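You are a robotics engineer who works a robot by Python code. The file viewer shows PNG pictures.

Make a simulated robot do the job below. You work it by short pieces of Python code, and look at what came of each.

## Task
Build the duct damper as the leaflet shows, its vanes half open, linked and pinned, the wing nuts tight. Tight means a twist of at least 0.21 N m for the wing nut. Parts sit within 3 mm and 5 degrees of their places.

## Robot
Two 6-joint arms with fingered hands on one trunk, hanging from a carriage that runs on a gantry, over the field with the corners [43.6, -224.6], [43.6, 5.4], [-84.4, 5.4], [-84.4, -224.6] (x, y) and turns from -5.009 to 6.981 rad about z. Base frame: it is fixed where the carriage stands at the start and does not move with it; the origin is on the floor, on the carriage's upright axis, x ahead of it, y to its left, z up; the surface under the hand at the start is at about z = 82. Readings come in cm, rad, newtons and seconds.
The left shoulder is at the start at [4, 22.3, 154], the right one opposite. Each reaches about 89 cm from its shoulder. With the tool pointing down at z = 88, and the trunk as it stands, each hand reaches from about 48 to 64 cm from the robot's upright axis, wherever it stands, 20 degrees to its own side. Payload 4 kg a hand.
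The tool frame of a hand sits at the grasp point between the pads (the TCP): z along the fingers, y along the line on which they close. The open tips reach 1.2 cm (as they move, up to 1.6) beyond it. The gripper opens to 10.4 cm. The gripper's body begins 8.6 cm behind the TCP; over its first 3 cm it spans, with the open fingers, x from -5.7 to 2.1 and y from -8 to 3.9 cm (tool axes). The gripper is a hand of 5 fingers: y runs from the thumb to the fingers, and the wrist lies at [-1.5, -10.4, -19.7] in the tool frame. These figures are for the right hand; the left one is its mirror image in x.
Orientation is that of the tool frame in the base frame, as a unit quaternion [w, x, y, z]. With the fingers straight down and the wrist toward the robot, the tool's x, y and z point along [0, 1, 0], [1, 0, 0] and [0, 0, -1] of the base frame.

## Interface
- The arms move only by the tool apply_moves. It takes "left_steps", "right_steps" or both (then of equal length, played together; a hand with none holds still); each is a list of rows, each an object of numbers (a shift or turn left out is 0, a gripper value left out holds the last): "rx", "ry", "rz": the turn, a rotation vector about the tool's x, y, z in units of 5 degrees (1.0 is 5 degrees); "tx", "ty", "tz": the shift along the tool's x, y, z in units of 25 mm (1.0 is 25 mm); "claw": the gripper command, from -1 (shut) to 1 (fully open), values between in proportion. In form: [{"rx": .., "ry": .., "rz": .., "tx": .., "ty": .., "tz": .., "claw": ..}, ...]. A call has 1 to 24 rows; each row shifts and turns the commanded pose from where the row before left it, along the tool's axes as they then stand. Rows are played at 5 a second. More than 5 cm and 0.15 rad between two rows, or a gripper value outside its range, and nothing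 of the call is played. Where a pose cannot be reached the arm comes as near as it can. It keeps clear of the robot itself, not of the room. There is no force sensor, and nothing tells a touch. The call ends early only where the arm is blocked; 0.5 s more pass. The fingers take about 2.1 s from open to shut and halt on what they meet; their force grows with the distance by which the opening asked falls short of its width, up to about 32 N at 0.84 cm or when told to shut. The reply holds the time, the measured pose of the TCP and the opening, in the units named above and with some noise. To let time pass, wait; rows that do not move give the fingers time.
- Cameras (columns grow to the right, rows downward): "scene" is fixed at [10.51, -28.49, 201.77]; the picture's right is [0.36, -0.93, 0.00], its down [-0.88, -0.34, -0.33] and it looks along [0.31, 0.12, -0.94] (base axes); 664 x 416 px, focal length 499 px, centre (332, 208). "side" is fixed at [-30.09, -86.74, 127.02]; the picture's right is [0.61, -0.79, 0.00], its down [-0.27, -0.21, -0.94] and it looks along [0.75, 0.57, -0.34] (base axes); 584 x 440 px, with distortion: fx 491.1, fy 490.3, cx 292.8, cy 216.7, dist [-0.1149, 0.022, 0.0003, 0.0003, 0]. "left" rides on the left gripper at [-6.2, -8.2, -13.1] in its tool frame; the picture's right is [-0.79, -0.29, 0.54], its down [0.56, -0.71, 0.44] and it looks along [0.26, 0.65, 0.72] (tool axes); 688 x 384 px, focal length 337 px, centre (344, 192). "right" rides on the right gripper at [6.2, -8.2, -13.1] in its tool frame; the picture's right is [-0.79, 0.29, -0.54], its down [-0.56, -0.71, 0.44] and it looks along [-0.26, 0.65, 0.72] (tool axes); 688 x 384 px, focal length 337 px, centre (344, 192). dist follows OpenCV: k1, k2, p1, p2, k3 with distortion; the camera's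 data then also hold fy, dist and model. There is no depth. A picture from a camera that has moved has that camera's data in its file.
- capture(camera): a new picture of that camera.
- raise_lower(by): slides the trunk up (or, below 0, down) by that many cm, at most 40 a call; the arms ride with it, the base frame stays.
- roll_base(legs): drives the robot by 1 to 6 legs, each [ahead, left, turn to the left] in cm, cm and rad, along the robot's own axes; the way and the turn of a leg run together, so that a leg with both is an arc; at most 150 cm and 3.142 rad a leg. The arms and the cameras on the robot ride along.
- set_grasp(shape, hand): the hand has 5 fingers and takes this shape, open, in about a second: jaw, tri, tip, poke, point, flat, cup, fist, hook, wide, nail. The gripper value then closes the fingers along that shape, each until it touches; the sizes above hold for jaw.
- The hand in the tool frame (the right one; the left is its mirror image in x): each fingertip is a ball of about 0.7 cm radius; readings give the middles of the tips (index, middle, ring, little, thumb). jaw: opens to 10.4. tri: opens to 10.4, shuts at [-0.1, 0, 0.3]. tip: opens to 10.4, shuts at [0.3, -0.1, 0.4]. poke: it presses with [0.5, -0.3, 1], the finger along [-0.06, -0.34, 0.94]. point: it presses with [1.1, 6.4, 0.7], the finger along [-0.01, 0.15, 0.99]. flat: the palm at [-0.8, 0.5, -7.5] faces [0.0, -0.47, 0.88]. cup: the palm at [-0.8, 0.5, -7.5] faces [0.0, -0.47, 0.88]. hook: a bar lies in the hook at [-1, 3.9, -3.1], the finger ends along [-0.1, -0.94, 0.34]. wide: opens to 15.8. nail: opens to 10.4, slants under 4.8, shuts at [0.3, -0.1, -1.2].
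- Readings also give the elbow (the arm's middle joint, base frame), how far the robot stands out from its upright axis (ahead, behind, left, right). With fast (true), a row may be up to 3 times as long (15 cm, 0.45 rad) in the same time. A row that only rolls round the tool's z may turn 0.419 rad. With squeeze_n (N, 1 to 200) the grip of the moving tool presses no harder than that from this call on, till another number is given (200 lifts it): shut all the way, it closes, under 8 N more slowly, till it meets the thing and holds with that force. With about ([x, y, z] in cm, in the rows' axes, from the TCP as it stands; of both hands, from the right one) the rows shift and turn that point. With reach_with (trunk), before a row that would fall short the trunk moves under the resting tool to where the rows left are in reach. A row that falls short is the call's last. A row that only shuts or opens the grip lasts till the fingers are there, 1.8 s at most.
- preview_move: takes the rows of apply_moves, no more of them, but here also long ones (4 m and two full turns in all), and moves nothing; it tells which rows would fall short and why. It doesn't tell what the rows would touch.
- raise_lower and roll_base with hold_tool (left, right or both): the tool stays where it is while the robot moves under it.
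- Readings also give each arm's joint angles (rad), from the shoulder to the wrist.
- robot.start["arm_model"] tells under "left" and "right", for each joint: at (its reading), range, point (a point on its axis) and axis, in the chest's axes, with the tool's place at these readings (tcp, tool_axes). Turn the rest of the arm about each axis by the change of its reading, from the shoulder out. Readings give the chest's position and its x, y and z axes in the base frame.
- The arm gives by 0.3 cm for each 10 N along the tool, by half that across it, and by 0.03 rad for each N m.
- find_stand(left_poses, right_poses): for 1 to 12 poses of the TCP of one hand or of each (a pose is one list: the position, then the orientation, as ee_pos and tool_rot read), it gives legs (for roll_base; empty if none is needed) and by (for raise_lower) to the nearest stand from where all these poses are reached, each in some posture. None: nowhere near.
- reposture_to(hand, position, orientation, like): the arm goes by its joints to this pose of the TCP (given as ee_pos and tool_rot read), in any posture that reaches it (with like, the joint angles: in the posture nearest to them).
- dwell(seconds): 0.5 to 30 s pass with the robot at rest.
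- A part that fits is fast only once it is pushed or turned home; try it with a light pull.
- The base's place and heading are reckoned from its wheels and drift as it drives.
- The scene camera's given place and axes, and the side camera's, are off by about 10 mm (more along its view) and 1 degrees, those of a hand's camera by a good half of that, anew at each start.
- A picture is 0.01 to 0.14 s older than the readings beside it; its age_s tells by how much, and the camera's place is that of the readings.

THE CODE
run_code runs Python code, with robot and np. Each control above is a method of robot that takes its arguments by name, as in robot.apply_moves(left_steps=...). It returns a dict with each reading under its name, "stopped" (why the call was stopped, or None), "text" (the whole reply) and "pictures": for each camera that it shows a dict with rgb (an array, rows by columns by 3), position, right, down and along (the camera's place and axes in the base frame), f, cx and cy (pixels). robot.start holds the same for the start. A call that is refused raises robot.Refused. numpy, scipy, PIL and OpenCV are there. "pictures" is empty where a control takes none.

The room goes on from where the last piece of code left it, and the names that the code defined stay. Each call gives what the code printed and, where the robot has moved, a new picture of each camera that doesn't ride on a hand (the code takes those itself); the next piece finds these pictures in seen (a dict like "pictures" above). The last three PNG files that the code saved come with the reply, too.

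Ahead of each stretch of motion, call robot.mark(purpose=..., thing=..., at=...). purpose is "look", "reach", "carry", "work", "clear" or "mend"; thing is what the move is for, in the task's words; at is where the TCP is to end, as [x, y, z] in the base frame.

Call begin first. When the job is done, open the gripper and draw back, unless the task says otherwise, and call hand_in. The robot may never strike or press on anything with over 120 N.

Request:
begin()

```text
The code runs in /workdir/runs/start0.
clock: 0.0
left_ee_pos: [59.34, 42.44, 108.21]
left_tool_rot: [0.0, 0.708, 0.707, 0.0]
left_finger_gap: 10.38
left_shape: jaw
left_fingertips: [[-1.17, 5.8, 0.25], [1.05, 5.89, 0.36], [3.16, 5.91, 0.0], [5.54, 5.47, -1.82], [-0.04, -5.93, 0.21]]
left_joint angles: [0.37, 0.367, 0.0, 1.384, 0.393, -1.122, -0.073]
left_elbow: [18.35, 34.89, 125.2]
right_ee_pos: [37.4, -35.89, 120.59]
right_tool_rot: [-0.001, 0.707, 0.708, -0.001]
right_finger_gap: 10.36
right_shape: jaw
right_fingertips: [[1.15, 5.82, 0.34], [-0.91, 5.96, 0.36], [-3.11, 5.95, 0.01], [-5.49, 5.53, -1.81], [-0.02, -5.92, 0.3]]
right_joint angles: [-0.527, 1.162, 0.0, 2.459, 0.414, -1.089, 0.932]
right_elbow: [-0.38, -53.82, 140.94]
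trunk travel left (down, up): [-71.3, 8.7]
robot x, y, heading: [-0.27, -0.14, 0.005]
stands out: [66.8, 9.4, 48.7, 61.9]
chest position: [-0.14, -0.08, 154.08]
chest axes: [[1.0, 0.0, 0.0], [0.0, 1.0, 0.0], [0.0, 0.0, 1.0]]
at 0 s; pictures: scene, side
```

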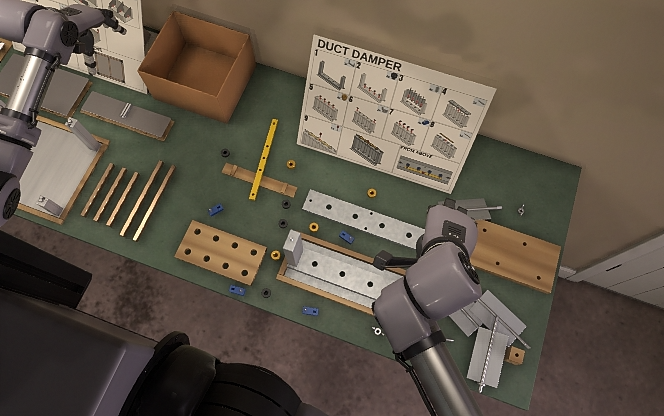

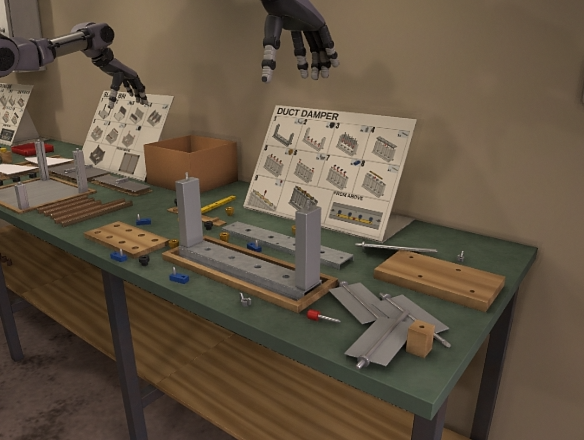

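```python
import numpy as np, cv2, os
from PIL import Image
print(os.getcwd())
print(robot.start.keys())
print(robot.start['arm_model'])
P={}
for c in ['scene','side','left','right']:
    r=robot.capture(camera=c)
    P[c]=r['pictures'][c]
    Image.fromarray(P[c]['rgb']).save(f'{c}0.png')
    print({k:v for k,v in P[c].items() if k!='rgb'})
print(r['text'])
def zoom(img,box,s,name):
    x0,y0,x1,y1=box
    im=cv2.resize(img[y0:y1,x0:x1],None,fx=s,fy=s,interpolation=cv2.INTER_CUBIC)
    Image.fromarray(im).save(name)
zoom(P['right']['rgb'],(0,0,688,384),2,'a.png')
zoom(P['scene']['rgb'],(285,25,505,205),6,'b.png')
zoom(P['side']['rgb'],(235,95,425,245),7,'c.png')
```

```text
/workdir/runs/start0
dict_keys(['stopped', 'text', 'clock', 'left_ee_pos', 'left_tool_rot', 'left_finger_gap', 'left_shape', 'left_fingertips', 'left_joint angles', 'left_elbow', 'right_ee_pos', 'right_tool_rot', 'right_finger_gap', 'right_shape', 'right_fingertips', 'right_joint angles', 'right_elbow', 'trunk travel left (down, up)', 'robot x, y, heading', 'stands out', 'chest position', 'chest axes', 'pictures', 'arm_model'])
{'left': {'at': [0.37001, 0.366, 0.0, 1.38457, 0.39183, -1.1219, -0.07313], 'range': [[-1.15192, 2.96706], [-0.40143, 2.56563], [0.0, 0.0], [0.03491, 2.51327], [-2.86234, 2.86234], [-2.00713, 2.00713], [-3.00197, 3.00197]], 'point': [[4.0, 15.24, 0.0], [4.0, 22.3, 0.0], [7.49, 25.99, -8.99], [18.44, 34.62, -28.86], [28.6, 36.34, -29.73], [48.79, 43.97, -25.93], [52.1, 43.97, -30.32]], 'axis': [[0.0, -1.0, 0.0], [0.9323, 0.0, 0.3617], [0.0, 0.0, 0.0], [0.1295, -0.9337, -0.3337], [-0.9787, -0.0663, -0.1942], [0.0588, -0.9973, 0.0439], [-0.6019, -0.0004, 0.7985]], 'slides': [False, False, False, False, False, False, False], 'tcp': [59.24, 42.47, -45.65], 'tool_axes': [[-0.0005,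 1.0, 0.0001], [1.0, 0.0005, 0.0001], [0.0001, 0.0001, -1.0]]}, 'right': {'at': [-0.52691, 1.16274, 0.0, 2.4583, 0.41347, -1.08961, 0.93166], 'range': [[-1.15192, 2.96706], [-0.40143, 2.56563], [0.0, 0.0], [0.03491, 2.51327], [-2.86234, 2.86234], [-2.00713, 2.00713], [-3.00197, 3.00197]], 'point': [[4.0, -15.23, 0.0], [4.0, -22.3, 0.0], [1.94, -31.78, -3.54], [-0.25, -53.89, -13.32], [8.32, -48.6, -15.67], [27.04, -37.38, -13.73], [30.35, -37.38, -18.12]], 'axis': [[0.0, -1.0, 0.0], [-0.8643, 0.0, 0.5029], [0.0, 0.0, 0.0], [0.4616, -0.3968, 0.7934], [0.7004, 0.7119, -0.0515], [0.6414, -0.5962, 0.4829], [0.6017, 0.0004, -0.7988]], 'slides': [False, False, False, False, False, False, False], 'tcp': [37.48, -35.88, -33.45], 'tool_axes': [[-0.0005, 1.0, 0.0001], [1.0, 0.0005, -0.0002], [-0.0002, 0.0001, -1.0]]}}
{'position': array([ 10.51, -28.49, 201.77]), 'right': array([ 0.3552, -0.9348,  0.    ]), 'down': array([-0.8828, -0.3355, -0.3289]), 'along': array([ 0.3074,  0.1168, -0.9444]), 'f': 498.8, 'cx': 332.0, 'cy': 208.0, 'age_s': 0.115}
{'position': array([-30.09, -86.74, 127.02]), 'right': array([ 0.6075, -0.7944,  0.    ]), 'down': array([-0.269 , -0.2057, -0.9409]), 'along': array([ 0.7474,  0.5716, -0.3386]), 'f': 491.1, 'cx': 292.8, 'cy': 216.7, 'fy': 490.3, 'dist': array([-0.1149,  0.022 ,  0.0003,  0.0003,  0.    ]), 'model': 'radial', 'age_s': 0.114}
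{'position': array([ 51.  ,  36.29, 121.53]), 'right': array([-0.29  , -0.7886, -0.5423]), 'down': array([-0.7063,  0.5587, -0.4348]), 'along': array([ 0.6459,  0.2569, -0.7189]), 'f': 336.6, 'cx': 344.0, 'cy': 192.0, 'age_s': 0.1}
{'position': array([ 29.36, -29.67, 133.63]), 'right': array([ 0.2894, -0.7897,  0.541 ]), 'down': array([-0.7057, -0.5578, -0.4369]), 'along': array([ 0.6468, -0.2554, -0.7187]), 'f': 336.6, 'cx': 344.0, 'cy': 192.0, 'age_s': 0.124}
taken
at 0 s; pictures: a.png, b.png, c.png
```

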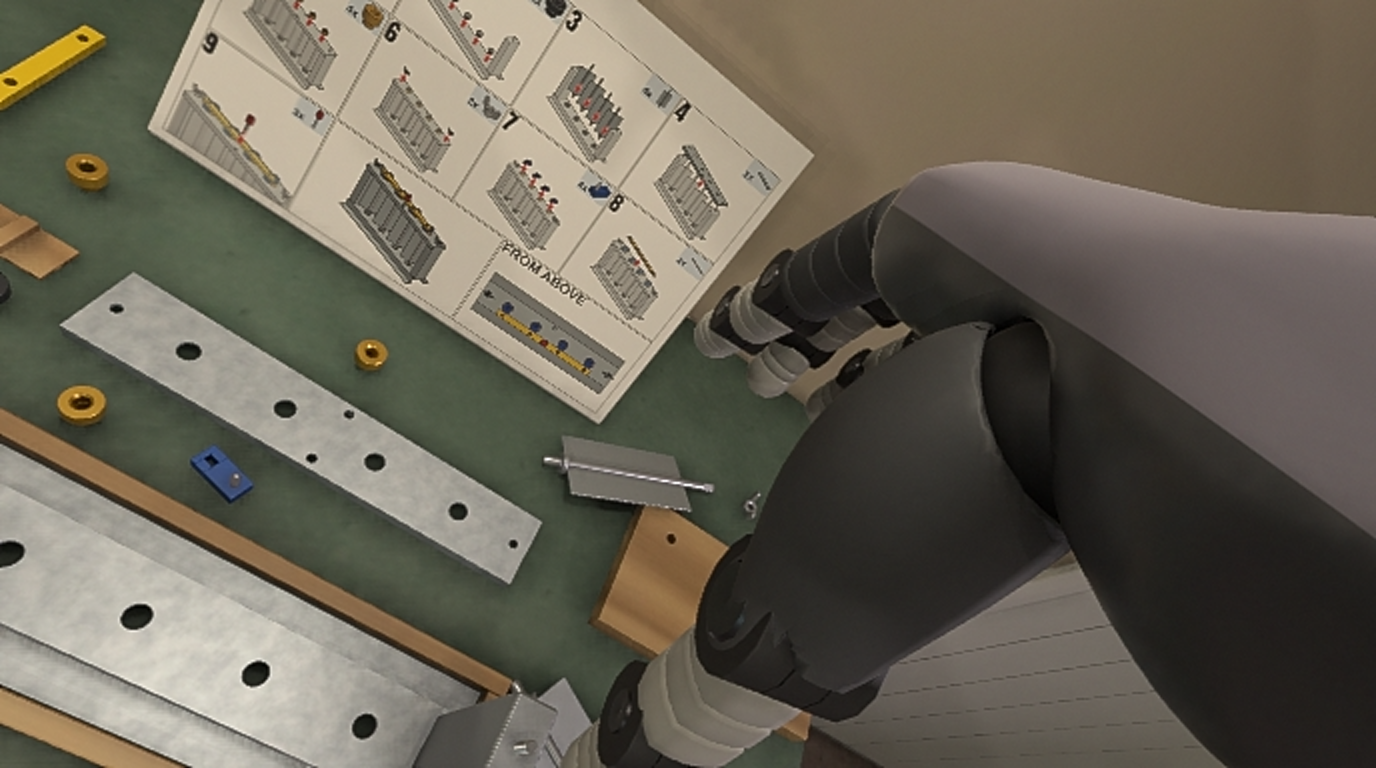

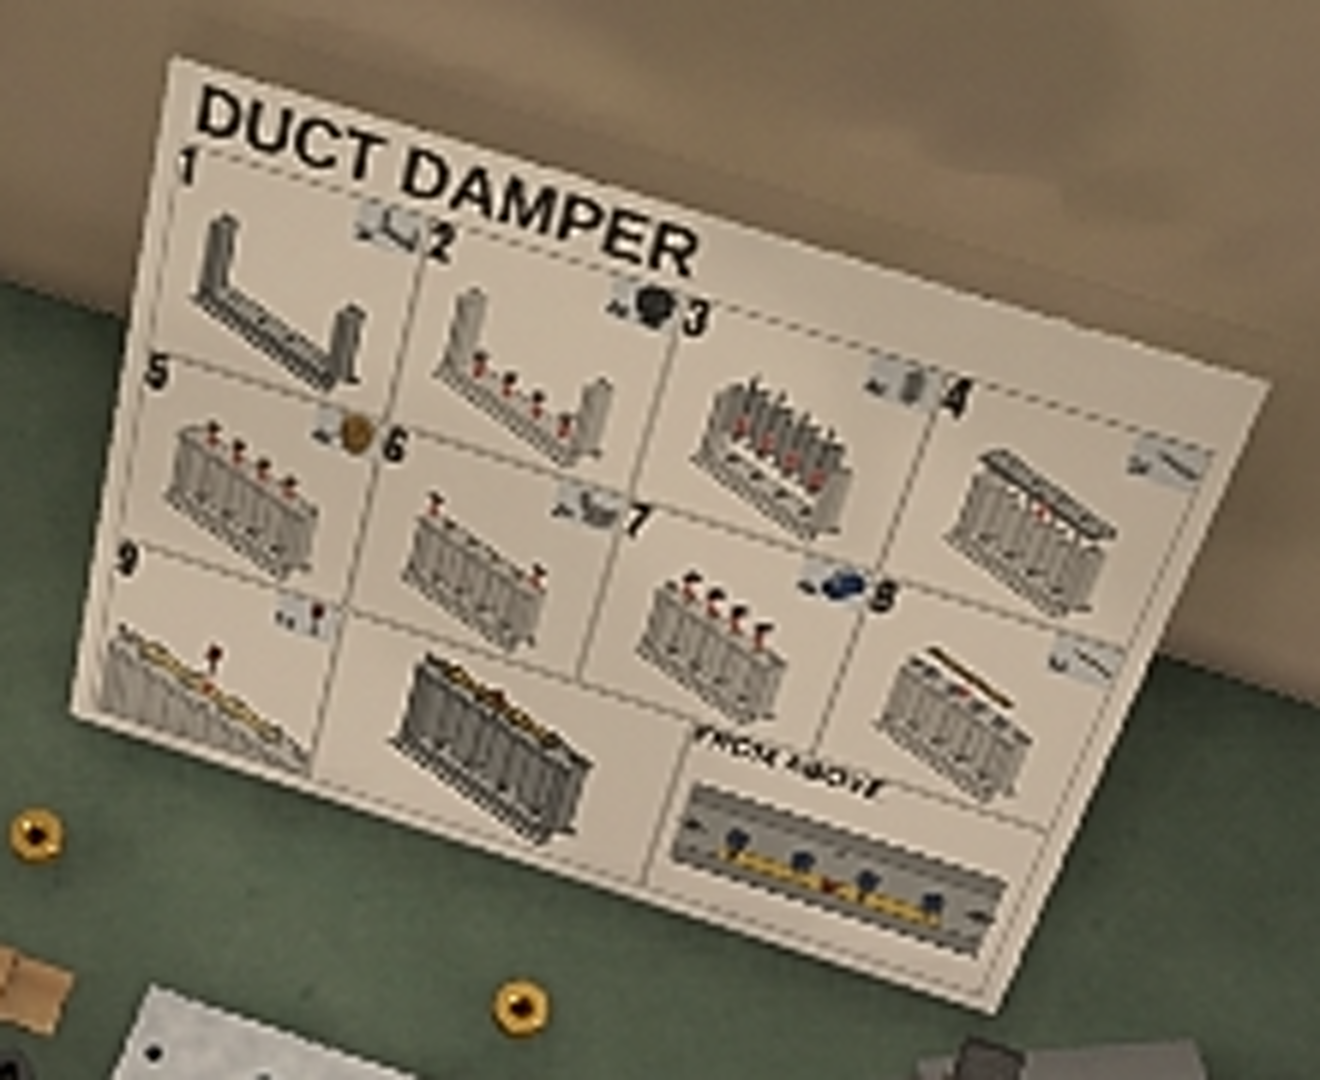

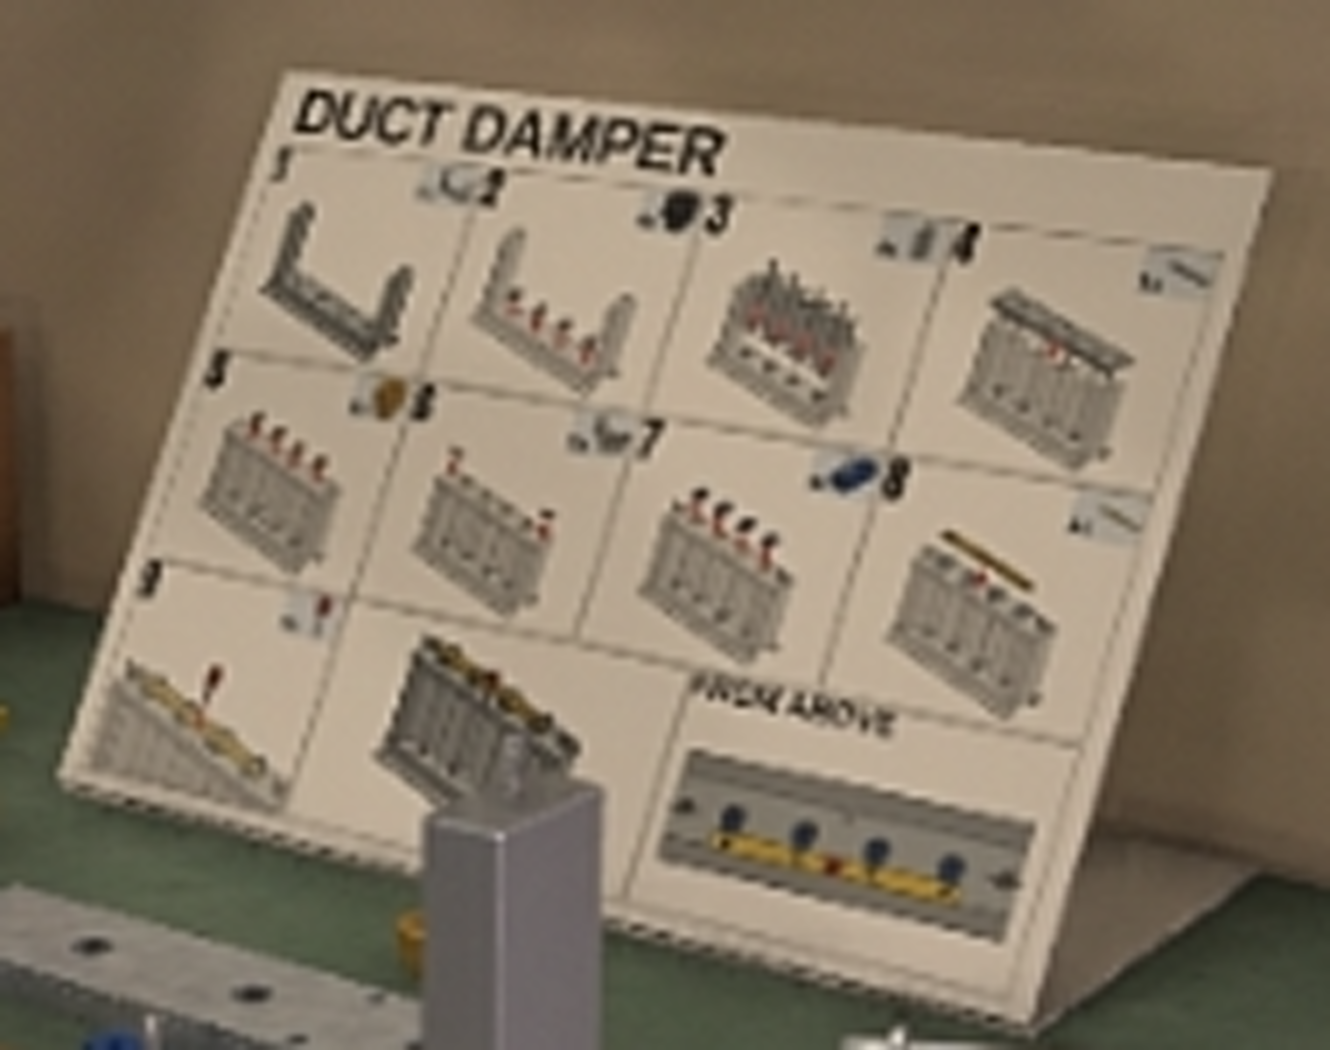

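```python
def cap(c,n=1):
    ims=[];ps=[]
    for i in range(n):
        p=robot.capture(camera=c)['pictures'][c]
        ims.append(p['rgb'].astype(np.float32)); ps.append(p)
    q=dict(ps[0]); q['rgb']=np.clip(np.mean(ims,0),0,255).astype(np.uint8)
    for k in ['position','right','down','along']:
        q[k]=np.mean([p[k] for p in ps],0)
    return q
for c in ['scene','side','left','right']:
    P[c]=cap(c,6)
P0=dict(P)
def zoom(img,box,s,name,grid=0,gain=1.0):
    x0,y0,x1,y1=box
    im=cv2.resize(img[y0:y1,x0:x1],None,fx=s,fy=s,interpolation=cv2.INTER_CUBIC)
    if gain!=1: im=(255*(im/255.)**(1/gain)).astype(np.uint8)
    im=np.ascontiguousarray(im)
    if grid:
        for x in range((x0//grid+1)*grid,x1,grid):
            X=int((x-x0+.5)*s); cv2.line(im,(X,0),(X,8),(255,255,0),1); cv2.putText(im,str(x),(X-12,20),0,0.4,(255,255,0),1)
        for y in range((y0//grid+1)*grid,y1,grid):
            Y=int((y-y0+.5)*s); cv2.line(im,(0,Y),(8,Y),(255,255,0),1); cv2.putText(im,str(y),(10,Y+4),0,0.4,(255,255,0),1)
    if name: Image.fromarray(im).save(name)
    return im
zoom(P['scene']['rgb'],(160,100,400,345),5,'a.png',20,1.2)
zoom(P['scene']['rgb'],(350,170,600,416),5,'b.png',20,1.2)
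zoom(P['side']['rgb'],(80,160,520,390),3,'c.png',20,1.2);
```

```text
at 0 s; pictures: a.png, b.png, c.png
```

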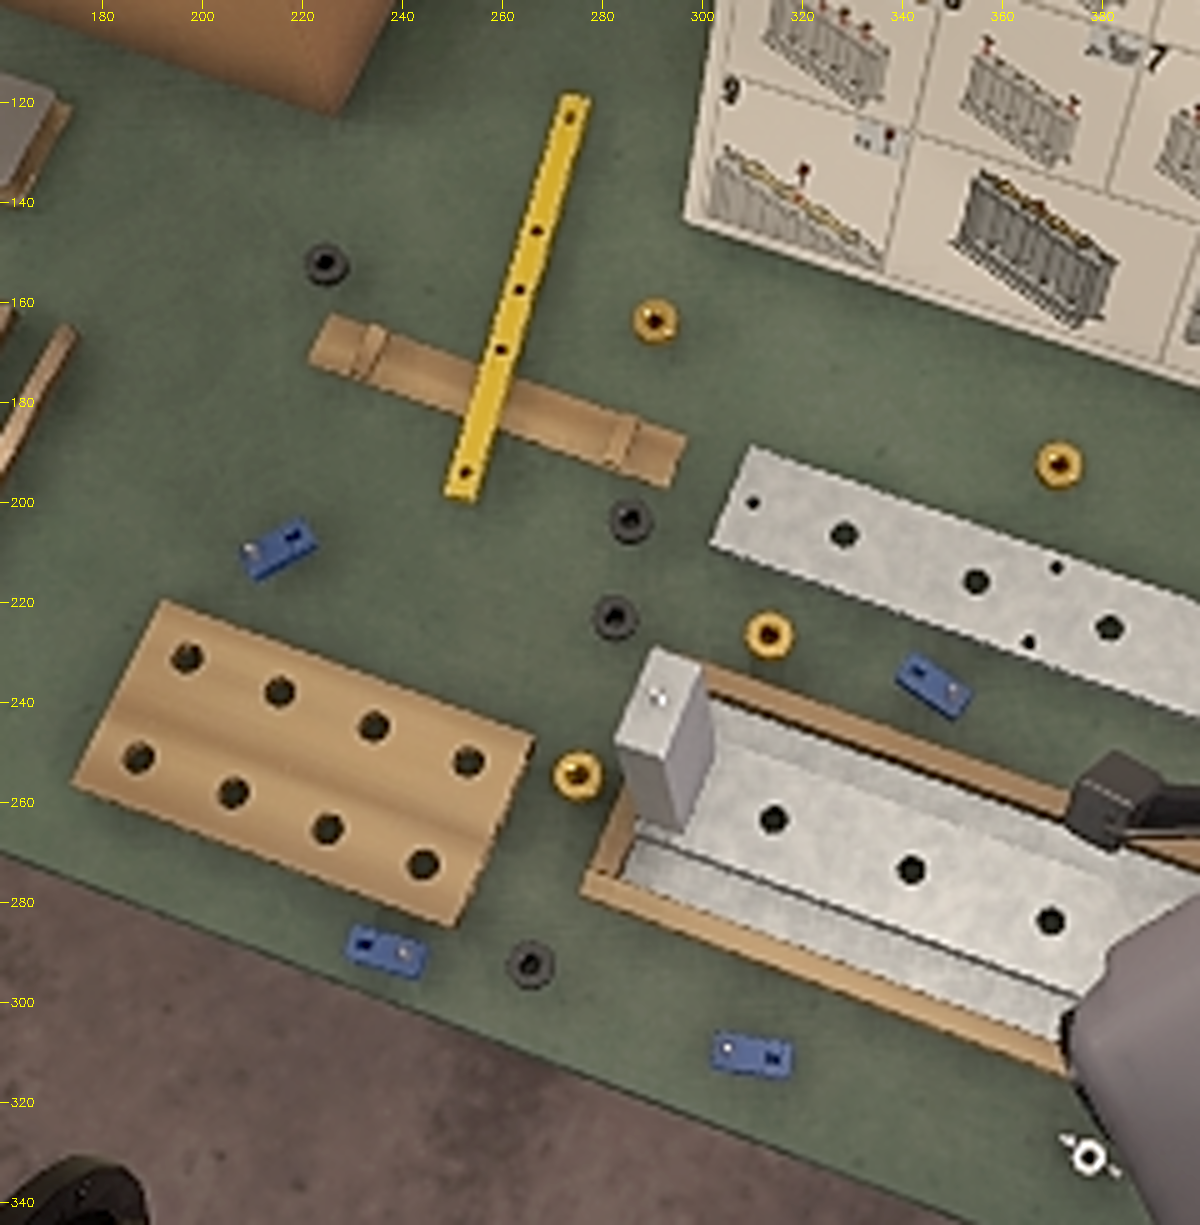

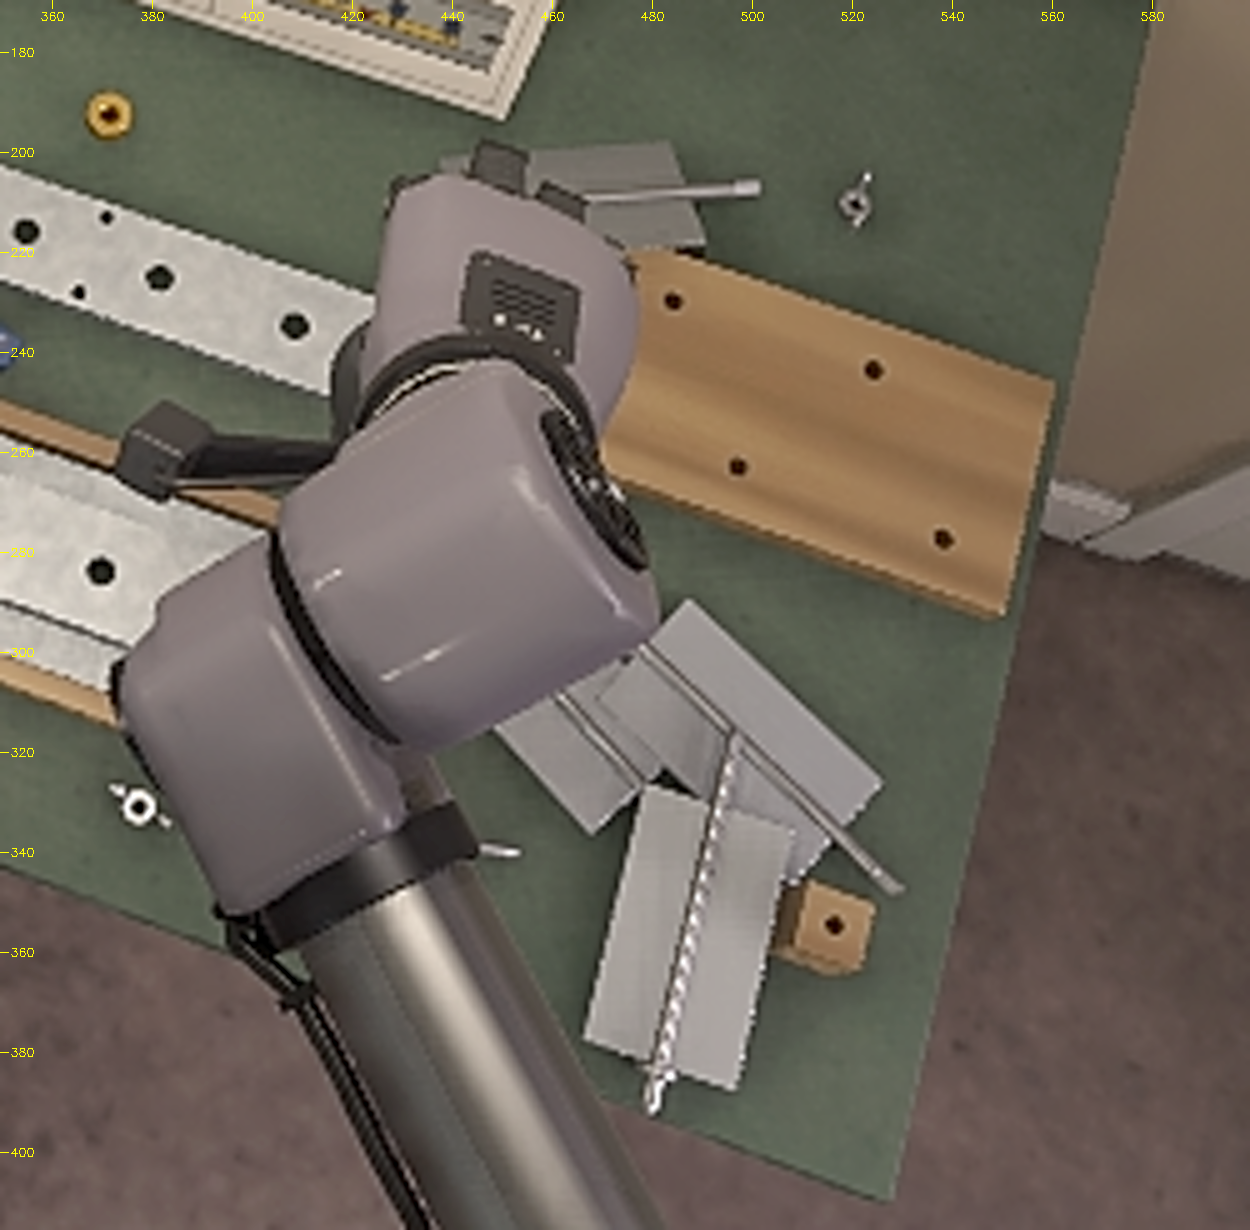

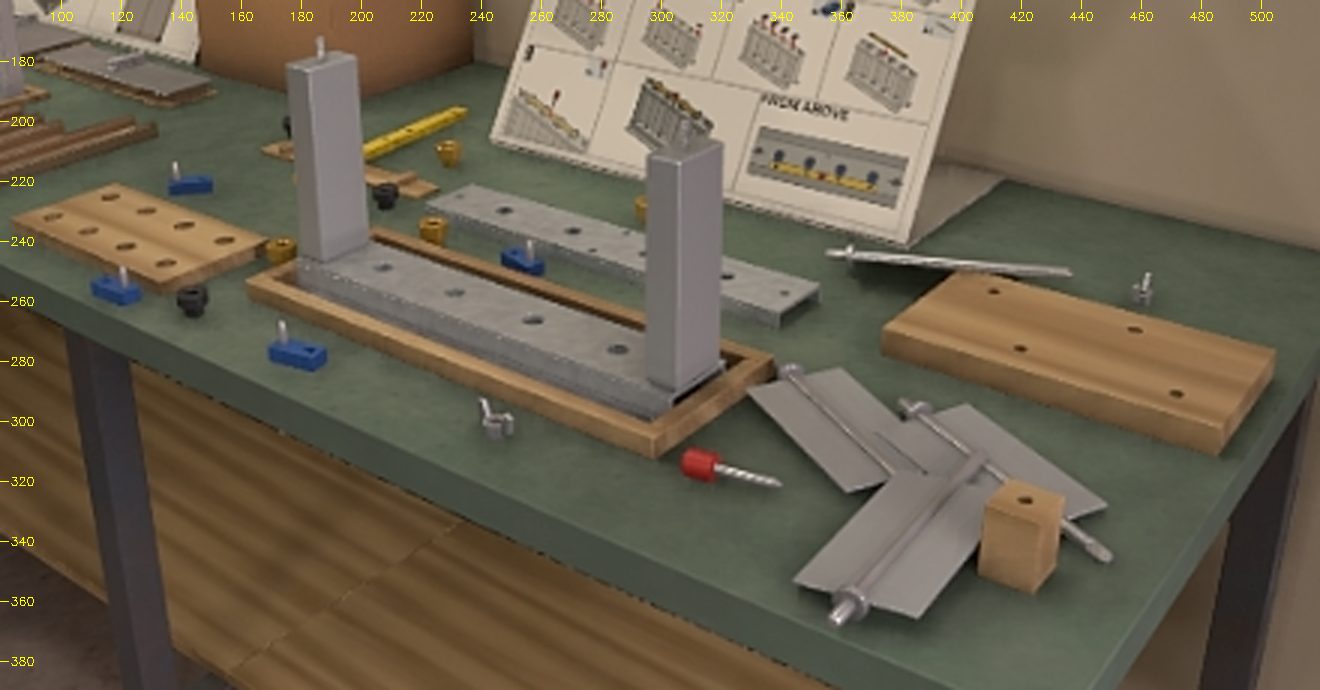

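```python
np.set_printoptions(precision=2,suppress=True,linewidth=150)
def ray(p,uv):
    u,v=uv
    if 'dist' in p:
        K=np.array([[p['f'],0,p['cx']],[0,p['fy'],p['cy']],[0,0,1]])
        x,y=cv2.undistortPoints(np.array([[[u,v]]],float),K,np.array(p['dist']))[0,0]
    else: x=(u-p['cx'])/p['f']; y=(v-p['cy'])/p['f']
    d=x*np.array(p['right'])+y*np.array(p['down'])+np.array(p['along'])
    return np.array(p['position'],float),d/np.linalg.norm(d)
def onz(p,uv,z):
    o,d=ray(p,uv); return o+d*(z-o[2])/d[2]
def proj(p,X):
    X=np.atleast_2d(X)-p['position']
    x=X@p['right']/(X@p['along']); y=X@p['down']/(X@p['along'])
    if 'dist' in p:
        k1,k2,p1,p2,k3=p['dist']; r2=x*x+y*y; g=1+k1*r2+k2*r2*r2
        x,y=x*g+2*p1*x*y+p2*(r2+2*x*x),y*g+p1*(r2+2*y*y)+2*p2*x*y
    return np.stack([p['cx']+p['f']*x,p['cy']+p.get('fy',p['f'])*y],1).squeeze()
def tri(obs):
    A=np.zeros((3,3));b=np.zeros(3);R=[]
    for p,uv in obs:
        o,d=ray(p,uv);M=np.eye(3)-np.outer(d,d);A+=M;b+=M@o;R.append((o,M))
    X=np.linalg.solve(A,b)
    return X,np.array([np.linalg.norm(M@(X-o)) for o,M in R])
S=P0['scene'];D=P0['side'];Rr=P0['right']
print('hole1',tri([(S,(314,263)),(D,(207,248.5)),(Rr,(4,276))]))
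print('hole2',tri([(S,(341.5,273.5)),(D,(231,257)),(Rr,(68,308))]))
print('hole3',tri([(S,(369.5,283.5)),(D,(257,266)),(Rr,(127.5,336.5))]))
print('hole4',tri([(D,(285.5,276)),(Rr,(182,363))]))
print('studL',tri([(S,(291,238.5)),(D,(186,172))]))
print('studR',tri([(D,(307.5,199)),(Rr,(261,374))]))
for n,uv in dict(k1=(224.5,152),k2=(285.5,203.5),k3=(282.5,223),k4=(265.5,292.5),b1=(290.5,163.5),b2=(371,192),b3=(313,226),b4=(275,254),c1=(215,209),c2=(236,290),c3=(310,310),c4=(346,236),w1=(377,331),w2=(520,210),link=(263,157),top=(368,220),tabc=(527,409),tabc2=(582,167),v1=(465,208),v2=(488,357),v3=(497,318),v4=(462,310),blk=(516,354)).items():
    print(n,onz(S,uv,83))
zoom(P0['left']['rgb'],(0,0,688,384),2,'a.png')
zoom(P0['right']['rgb'],(60,0,420,220),4,'b.png')
zoom(P0['side']['rgb'],(320,230,500,380),7,'c.png',20,1.2);
```

```text
hole1 (array([ 34.58, -15.12,  85.62]), array([0.7 , 0.52, 1.12]))
hole2 (array([ 34.51, -22.06,  85.67]), array([0.68, 0.39, 0.98]))
hole3 (array([ 34.55, -28.95,  85.69]), array([0.62, 0.33, 0.86]))
hole4 (array([ 35.04, -35.72,  85.51]), array([0.42, 0.42]))
studL (array([ 33.7 , -10.53, 101.86]), array([0.05, 0.05]))
studR (array([ 35.  , -40.26, 101.52]), array([0.12, 0.12]))
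k1 [53.7  18.09 83.  ]
k2 [46.12 -2.38 83.  ]
k3 [41.08 -3.66 83.  ]
k4 [23.63 -6.57 83.  ]
b1 [56.8   0.65 83.  ]
b2 [ 56.74 -21.56  83.  ]
b3 [ 43.05 -11.06  83.  ]
b4 [33.1  -5.01 83.  ]
c1 [38.45 13.66 83.  ]
c2 [21.68  0.24 83.  ]
c3 [ 23.57 -17.99  83.  ]
c4 [ 43.55 -19.64  83.  ]
w1 [ 24.61 -34.31  83.  ]
w2 [ 65.48 -58.24  83.  ]
link [55.96  8.08 83.  ]
top [ 49.4  -23.34  83.  ]
tabc [ 20.49 -70.82  83.  ]
tabc2 [ 82.75 -70.46  83.  ]
v1 [ 61.08 -45.15  83.  ]
v2 [ 28.14 -59.9   83.  ]
v3 [ 37.4  -59.61  83.  ]
v4 [ 36.27 -51.43  83.  ]
blk [ 31.06 -65.72  83.  ]
at 0 s; pictures: a.png, b.png, c.png
```

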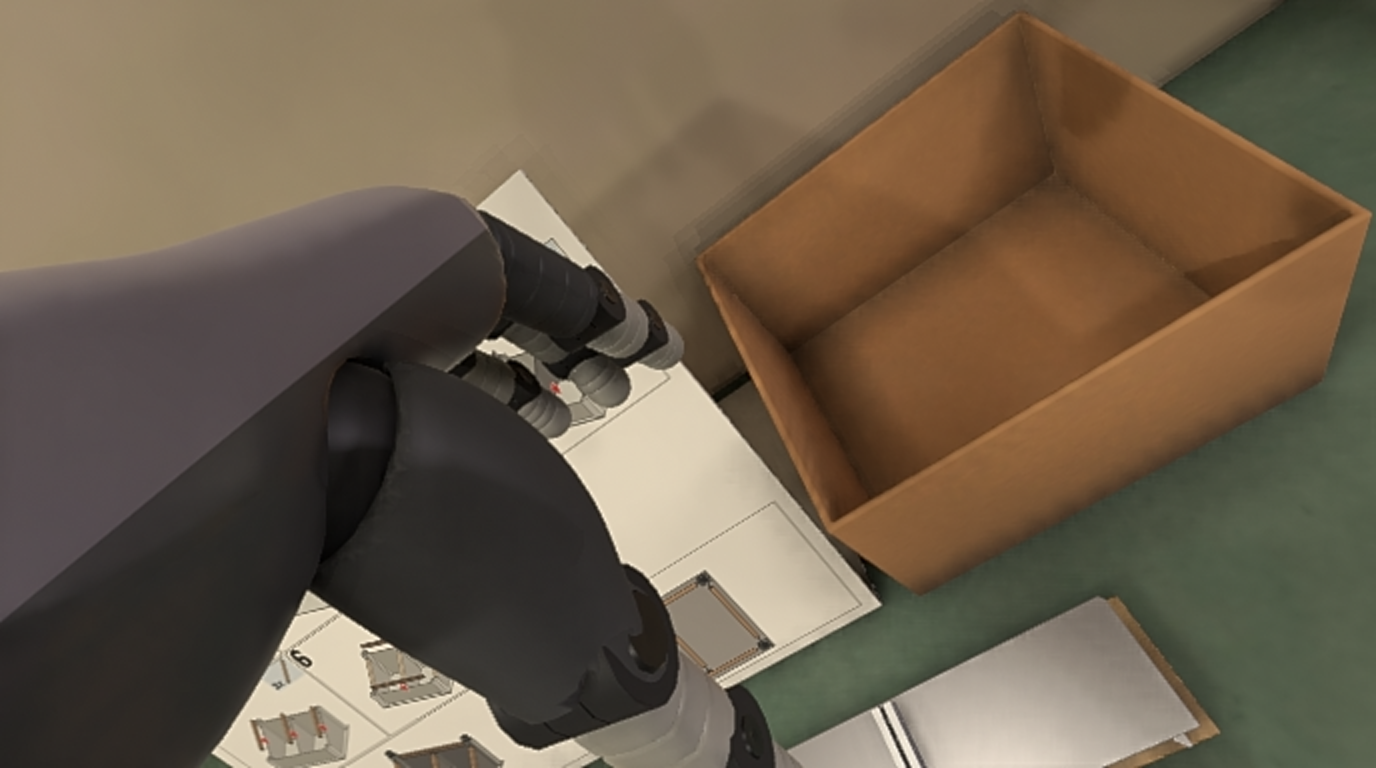

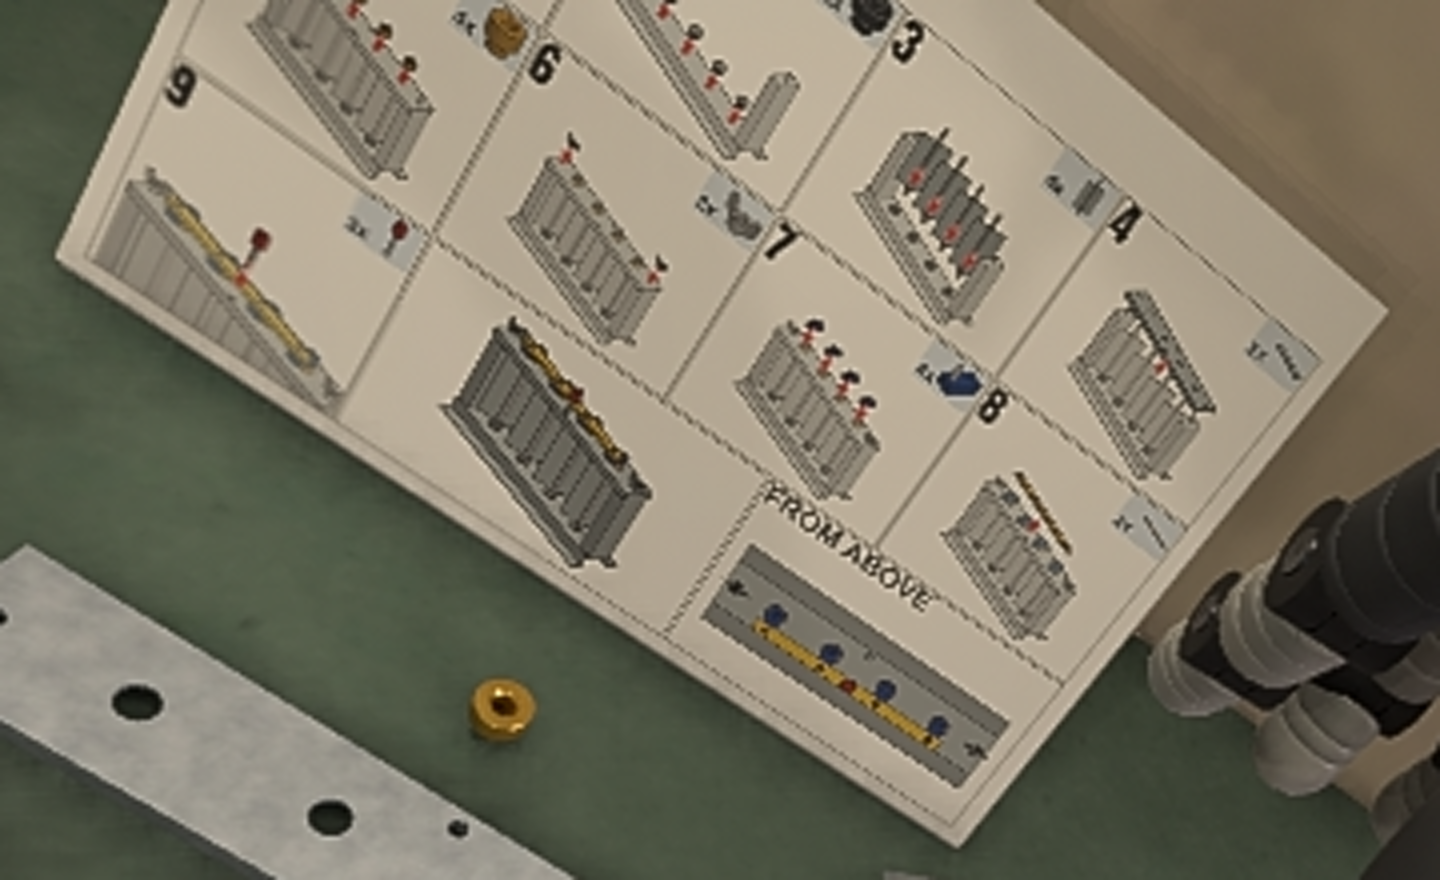

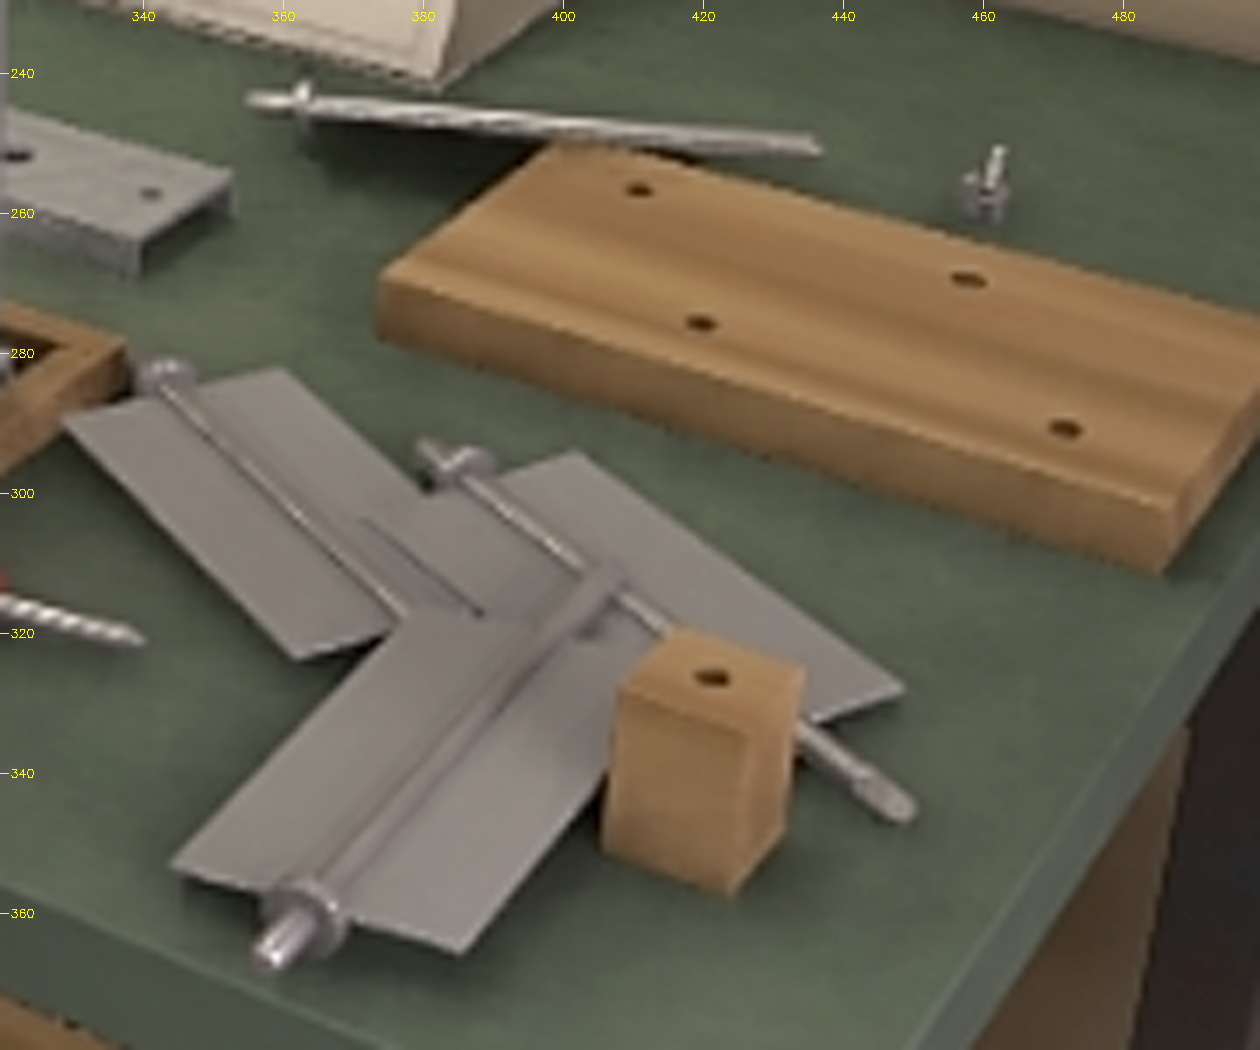

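```python
import time
for i in range(4):
    r=robot.capture(camera='right'); p=r['pictures']['right']; print(list(r.keys()),repr(p['position']),p['along'].round(4).tolist())
from scipy.spatial.transform import Rotation as Rot
from scipy.optimize import least_squares
AM=robot.start['arm_model']
def rv(v): return Rot.from_rotvec(v).as_matrix()
def fk(h,q,pts=False):
    m=AM[h];R=np.eye(3);t=np.zeros(3);Pn=[];Ax=[]
    for i in range(7):
        a=np.array(m['axis'][i]);p=np.array(m['point'][i])
        Pn.append(R@p+t);Ax.append(R@a)
        if i==2: continue
        a=a/np.linalg.norm(a);th=q[i]-m['at'][i]
        K=np.array([[0,-a[2],a[1]],[a[2],0,-a[0]],[-a[1],a[0],0]])
        Ri=np.eye(3)+np.sin(th)*K+(1-np.cos(th))*K@K
        t=R@(p-Ri@p)+t;R=R@Ri
    X=R@np.array(m['tcp'])+t;Rt=R@np.array(m['tool_axes']).T
    return (X,Rt,np.array(Pn),np.array(Ax)) if pts else (X,Rt)
IDX=[0,1,3,4,5,6]
def ik(h,X,R,q0,it=40):
    q=np.array(q0,float);rg=np.array(AM[h]['range'])
    for k in range(it):
        x,r,Pn,Ax=fk(h,q,True)
        e=np.r_[X-x,20*Rot.from_matrix(R@r.T).as_rotvec()]
        if np.linalg.norm(e)<0.02: break
        J=np.array([np.r_[np.cross(Ax[i],x-Pn[i]),20*Ax[i]] for i in IDX]).T
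        d=J.T@np.linalg.solve(J@J.T+0.5*np.eye(6),e)
        d*=min(1,0.4/np.abs(d).max())
        q[IDX]+=d;q=np.clip(q,rg[:,0],rg[:,1])
    return q,np.linalg.norm(e)
R0=np.array([[0,1,0],[1,0,0],[0,0,-1.]])
def Rz(d): return rv([0,0,np.radians(d)])
def Rx(d): return rv([np.radians(d),0,0])
def Ry(d): return rv([0,np.radians(d),0])
def Rd(yaw=0,pitch=0,roll=0):
    # yaw about base z; pitch>0: fingers tilt forward (toward tool +y); roll about tool y
    return Rz(yaw)@R0@Rx(-pitch)@Ry(roll)
QH={'left':np.array([0.1,0.5,0,1.6,0.4,-1.0,-0.1]),'right':np.array([0.1,0.5,0,1.6,0.4,-1.0,0.1])}
def yawrange(h,X,chest,pitch=0):
    X=np.array(X)-chest
    q0,e=ik(h,X,Rd(0,pitch),AM[h]['at'],80)
    if e>0.1: return None
    out=[]
    for s in (-1,1):
        q=q0;y=0
        while abs(y)<200:
            q2,e=ik(h,X,Rd(y+s*10,pitch),q)
            if e>0.1 or np.abs(q2-q).max()>0.7: break
            q=q2;y+=s*10
        out.append(y)
    return out,round(q0[5],2)
T={'left':dict(k1=(53.7,18,83),k3=(41,-3.7,83),h4=(35,-36,87),b1=(57,.6,83),b2=(57,-21.6,83),b3=(43,-11,83),c2=(21.7,0,83),c3=(23.6,-18,83),c4=(43.5,-19.6,83),t1=(35,-10,103),t4=(35,-36,105),link=(56,8,84)),
'right':dict(k4=(23.6,-6.6,83),h1=(35,-15,87),w1=(24.6,-34,83),w2=(65.5,-58,83),v1=(61,-50,85),v2=(35,-60,84),top=(49,-23,83),t1=(35,-10,103),t4=(35,-40,103),c4=(43.5,-19.6,83),b2=(57,-21.6,83))}
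for chest in [(-2,-25,140),(-8,-25,134),(-2,-25,148)]:
    print(chest)
    for h in T:
        print(h,{n:yawrange(h,X,np.array(chest)) for n,X in T[h].items()})
```

```text
['stopped', 'text', 'taken', 'pictures'] array([ 29.36, -29.67, 133.63]) [0.6468, -0.2554, -0.7187]
['stopped', 'text', 'taken', 'pictures'] array([ 29.36, -29.67, 133.63]) [0.6468, -0.2554, -0.7187]
['stopped', 'text', 'taken', 'pictures'] array([ 29.36, -29.67, 133.63]) [0.6468, -0.2554, -0.7187]
['stopped', 'text', 'taken', 'pictures'] array([ 29.36, -29.67, 133.63]) [0.6468, -0.2554, -0.7187]
(-2, -25, 140)
left {'k1': ([-50, 100], np.float64(-0.82)), 'k3': ([-140, 160], np.float64(-0.92)), 'h4': None, 'b1': ([-70, 90], np.float64(-0.84)), 'b2': None, 'b3': ([-180, 10], np.float64(-0.86)), 'c2': ([-120, 70], np.float64(-0.73)), 'c3': None, 'c4': None, 't1': None, 't4': None, 'link': ([-60, 100], np.float64(-0.88))}
right {'k4': None, 'h1': None, 'w1': None, 'w2': ([-30, 0], np.float64(-0.49)), 'v1': ([-70, 60], np.float64(-0.83)), 'v2': ([-140, 120], np.float64(-0.87)), 'top': None, 't1': None, 't4': None, 'c4': None, 'b2': None}
(-8, -25, 134)
left {'k1': ([-40, 90], np.float64(-0.93)), 'k3': ([-120, 140], np.float64(-1.11)), 'h4': None, 'b1': ([-60, 70], np.float64(-0.93)), 'b2': ([-60, 0], np.float64(-0.79)), 'b3': ([-170, 10], np.float64(-1.03)), 'c2': ([-110, 40], np.float64(-1.02)), 'c3': None, 'c4': None, 't1': None, 't4': None, 'link': ([-50, 80], np.float64(-0.98))}
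right {'k4': None, 'h1': None, 'w1': None, 'w2': None, 'v1': ([-60, 40], np.float64(-0.88)), 'v2': ([-130, 110], np.float64(-1.09)), 'top': None, 't1': None, 't4': None, 'c4': None, 'b2': None}
(-2, -25, 148)
left {'k1': ([-10, 60], np.float64(-0.53)), 'k3': ([-140, 140], np.float64(-0.65)), 'h4': None, 'b1': ([-30, 50], np.float64(-0.49)), 'b2': None, 'b3': ([-120, 110], np.float64(-0.6)), 'c2': ([-170, 170], np.float64(-0.5)), 'c3': None, 'c4': None, 't1': None, 't4': None, 'link': ([-30, 60], np.float64(-0.57))}
right {'k4': None, 'h1': None, 'w1': None, 'w2': None, 'v1': ([-30, 20], np.float64(-0.43)), 'v2': ([-170, 160], np.float64(-0.65)), 'top': None, 't1': None, 't4': None, 'c4': None, 'b2': None}
at 0 s; pictures: none, as the robot has not moved
```

```python
lib=r'''
from scipy.ndimage import map_coordinates, gaussian_filter
from scipy.spatial.transform import Slerp
def q2R(q): return Rot.from_quat([q[1],q[2],q[3],q[0]]).as_matrix()
def R2q(R):
    q=Rot.from_matrix(R).as_quat(); return [float(q[3]),float(q[0]),float(q[1]),float(q[2])]
def lg(R): return Rot.from_matrix(R).as_rotvec()
def circ(p,X,r,sign=1,n=None,dr=0.35,it=3,ch=None,arc=None,sig=0.6):
    """fit a circle near X (plane normal n) in picture p. sign=+1: darker inside; -1: lighter inside; 0: colour edge"""
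    X=np.array(X,float); n=np.array([0,0,1.]) if n is None else np.array(n,float)
    a=np.cross([0,1,0],n) if abs(n[1])<0.9 else np.cross(n,[0,0,1]); a/=np.linalg.norm(a); b=np.cross(n,a)
    im=p['rgb'].astype(np.float32)
    if sign!=0: im=(im.mean(2) if ch is None else im@np.array(ch,np.float32))[...,None]
    im=gaussian_filter(im,(sig,sig,0))
    th=np.linspace(0,2*np.pi,48,endpoint=False) if arc is None else np.radians(np.array(arc))
    for k in range(it):
        rs=np.linspace(max(r-dr,0.02),r+dr,41)
        dirs=np.cos(th)[:,None]*a+np.sin(th)[:,None]*b
        Q=X+dirs[:,None,:]*rs[None,:,None]
        uv=proj(p,Q.reshape(-1,3))
        if uv[:,0].min()<-3 or uv[:,1].min()<-3 or uv[:,0].max()>im.shape[1]+2 or uv[:,1].max()>im.shape[0]+2: return None
        v=np.stack([map_coordinates(im[...,c],[uv[:,1],uv[:,0]],order=3 if False else 1,mode='nearest') for c in range(im.shape[2])],-1).reshape(len(th),len(rs),-1)
        g=np.gradient(v,axis=1); g=g[...,0]*sign if sign else np.linalg.norm(g,axis=2)
        g=gaussian_filter(g,(0,1.0)); gm=g.max(1,keepdims=True)
        w=np.clip(g-0.6*gm,0,None); j=g.argmax(1)
        w=w*(np.abs(np.arange(len(rs))[None]-j[:,None])<12)
        rr=(w*rs).sum(1)/(w.sum(1)+1e-9)
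        pts=np.c_[rr*np.cos(th),rr*np.sin(th)]
        s=least_squares(lambda z:np.linalg.norm(pts-z[:2],axis=1)-z[2],[0,0,r],loss='cauchy',f_scale=0.03)
        X=X+s.x[0]*a+s.x[1]*b; r=s.x[2]; dr=max(dr*0.7,min(dr,0.2))
    return X,r,float(np.median(np.abs(s.fun))),float(np.median(gm))
def rect(p,c,half,z,res=20,name=None,gain=1.0,grid=1.0):
    """top view of plane z around c; picture up=+x, left=+y"""
    hx,hy=(half,half) if np.isscalar(half) else half
    xs=c[0]+hx-(np.arange(int(2*hx*res))+.5)/res; ys=c[1]+hy-(np.arange(int(2*hy*res))+.5)/res
    Xg,Yg=np.meshgrid(xs,ys,indexing='ij'); uv=proj(p,np.c_[Xg.ravel(),Yg.ravel(),np.full(Xg.size,z)]).astype(np.float32)
    im=cv2.remap(p['rgb'],uv[:,0].reshape(Xg.shape),uv[:,1].reshape(Xg.shape),cv2.INTER_CUBIC)
    if gain!=1: im=(255*(im/255.)**(1/gain)).astype(np.uint8)
    im=np.ascontiguousarray(im)
    if grid:
        for x in np.arange(np.ceil((c[0]-hx)/grid)*grid,c[0]+hx,grid):
            Y=int((c[0]+hx-x)*res); cv2.line(im,(0,Y),(8,Y),(255,255,0),1); cv2.putText(im,'%g'%x,(10,Y+4),0,0.4,(255,255,0),1)
        for y in np.arange(np.ceil((c[1]-hy)/grid)*grid,c[1]+hy,grid):
            Xp=int((c[1]+hy-y)*res); cv2.line(im,(Xp,0),(Xp,8),(255,255,0),1); cv2.putText(im,'%g'%y,(Xp-12,20),0,0.4,(255,255,0),1)
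    if name: Image.fromarray(im).save(name)
    return im
def save(im,name): Image.fromarray(im).save(name)
'''
open('lib1.py','w').write(lib); exec(lib)
im=rect(P0['scene'],(44,-25),(28,48),83.3,14,'a.png',1.1,4)
for n,uv in dict(H1=(314,263),H2=(341.5,273.5),H3=(369.5,283.5)).items(): print(n,circ(S,onz(S,uv,85.6),0.7,1,dr=0.5))
for n,uv in dict(T1=(328,206),T2=(354.5,215.5),T3=(381,224.5),T4=(408,234)).items(): print(n,circ(S,onz(S,uv,83.4),0.7,1,dr=0.5))
for n,uv in dict(H2=(68,308),H3=(127.5,336.5),H4=(182,363)).items(): print(n,circ(Rr,onz(Rr,uv,85.3),0.7,1,dr=0.5))
for n,uv in dict(T1=(94,175),T2=(142.5,204),T3=(187,230.5),T4=(229,255.5)).items(): print(n,circ(Rr,onz(Rr,uv,83.3),0.7,1,dr=0.5))
```

```text
H1 (array([ 33.79, -15.14,  85.6 ]), np.float64(0.661872245004233), 0.019675313604805678, 4.8675994873046875)
H2 (array([ 33.86, -22.12,  85.6 ]), np.float64(0.6643578605667474), 0.02038564642235291, 5.509207725524902)
H3 (array([ 33.89, -29.07,  85.6 ]), np.float64(0.6378044154093231), 0.019106961781672538, 5.431467056274414)
T1 (array([ 49.1 , -12.87,  83.4 ]), np.float64(0.6567677735257595), 0.024450124414043595, 3.9571967124938965)
T2 (array([ 49.11, -19.94,  83.4 ]), np.float64(0.6446342573817276), 0.013018448315103737, 4.443151950836182)
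T3 (array([ 49.2 , -26.95,  83.4 ]), np.float64(0.6619836460246269), 0.03748735822430488, 4.4183855056762695)
T4 (array([ 49.2 , -33.99,  83.4 ]), np.float64(0.677597362601333), 0.027755291182467445, 4.331603050231934)
H2 (array([ 35.49, -22.31,  85.3 ]), np.float64(0.677110946142764), 0.008207127194991337, 10.80549430847168)
H3 (array([ 35.44, -29.17,  85.3 ]), np.float64(0.6738951310259157), 0.007999410323569933, 11.050554275512695)
H4 (array([ 35.38, -36.01,  85.3 ]), np.float64(0.6710100545543694), 0.010387360113560173, 7.520669937133789)
T1 (array([ 50.75, -13.22,  83.3 ]), np.float64(0.6826081106565708), 0.01236837279766384, 6.023947238922119)
T2 (array([ 50.67, -20.24,  83.3 ]), np.float64(0.6844653241886813), 0.012672014538267995, 6.310990810394287)
T3 (array([ 50.6 , -27.25,  83.3 ]), np.float64(0.6824592327855629), 0.01498088764600708, 5.780905723571777)
T4 (array([ 50.54, -34.25,  83.3 ]), np.float64(0.6750380598004563), 0.014335321828442327, 5.536615371704102)
at 0 s; pictures: a.png
```

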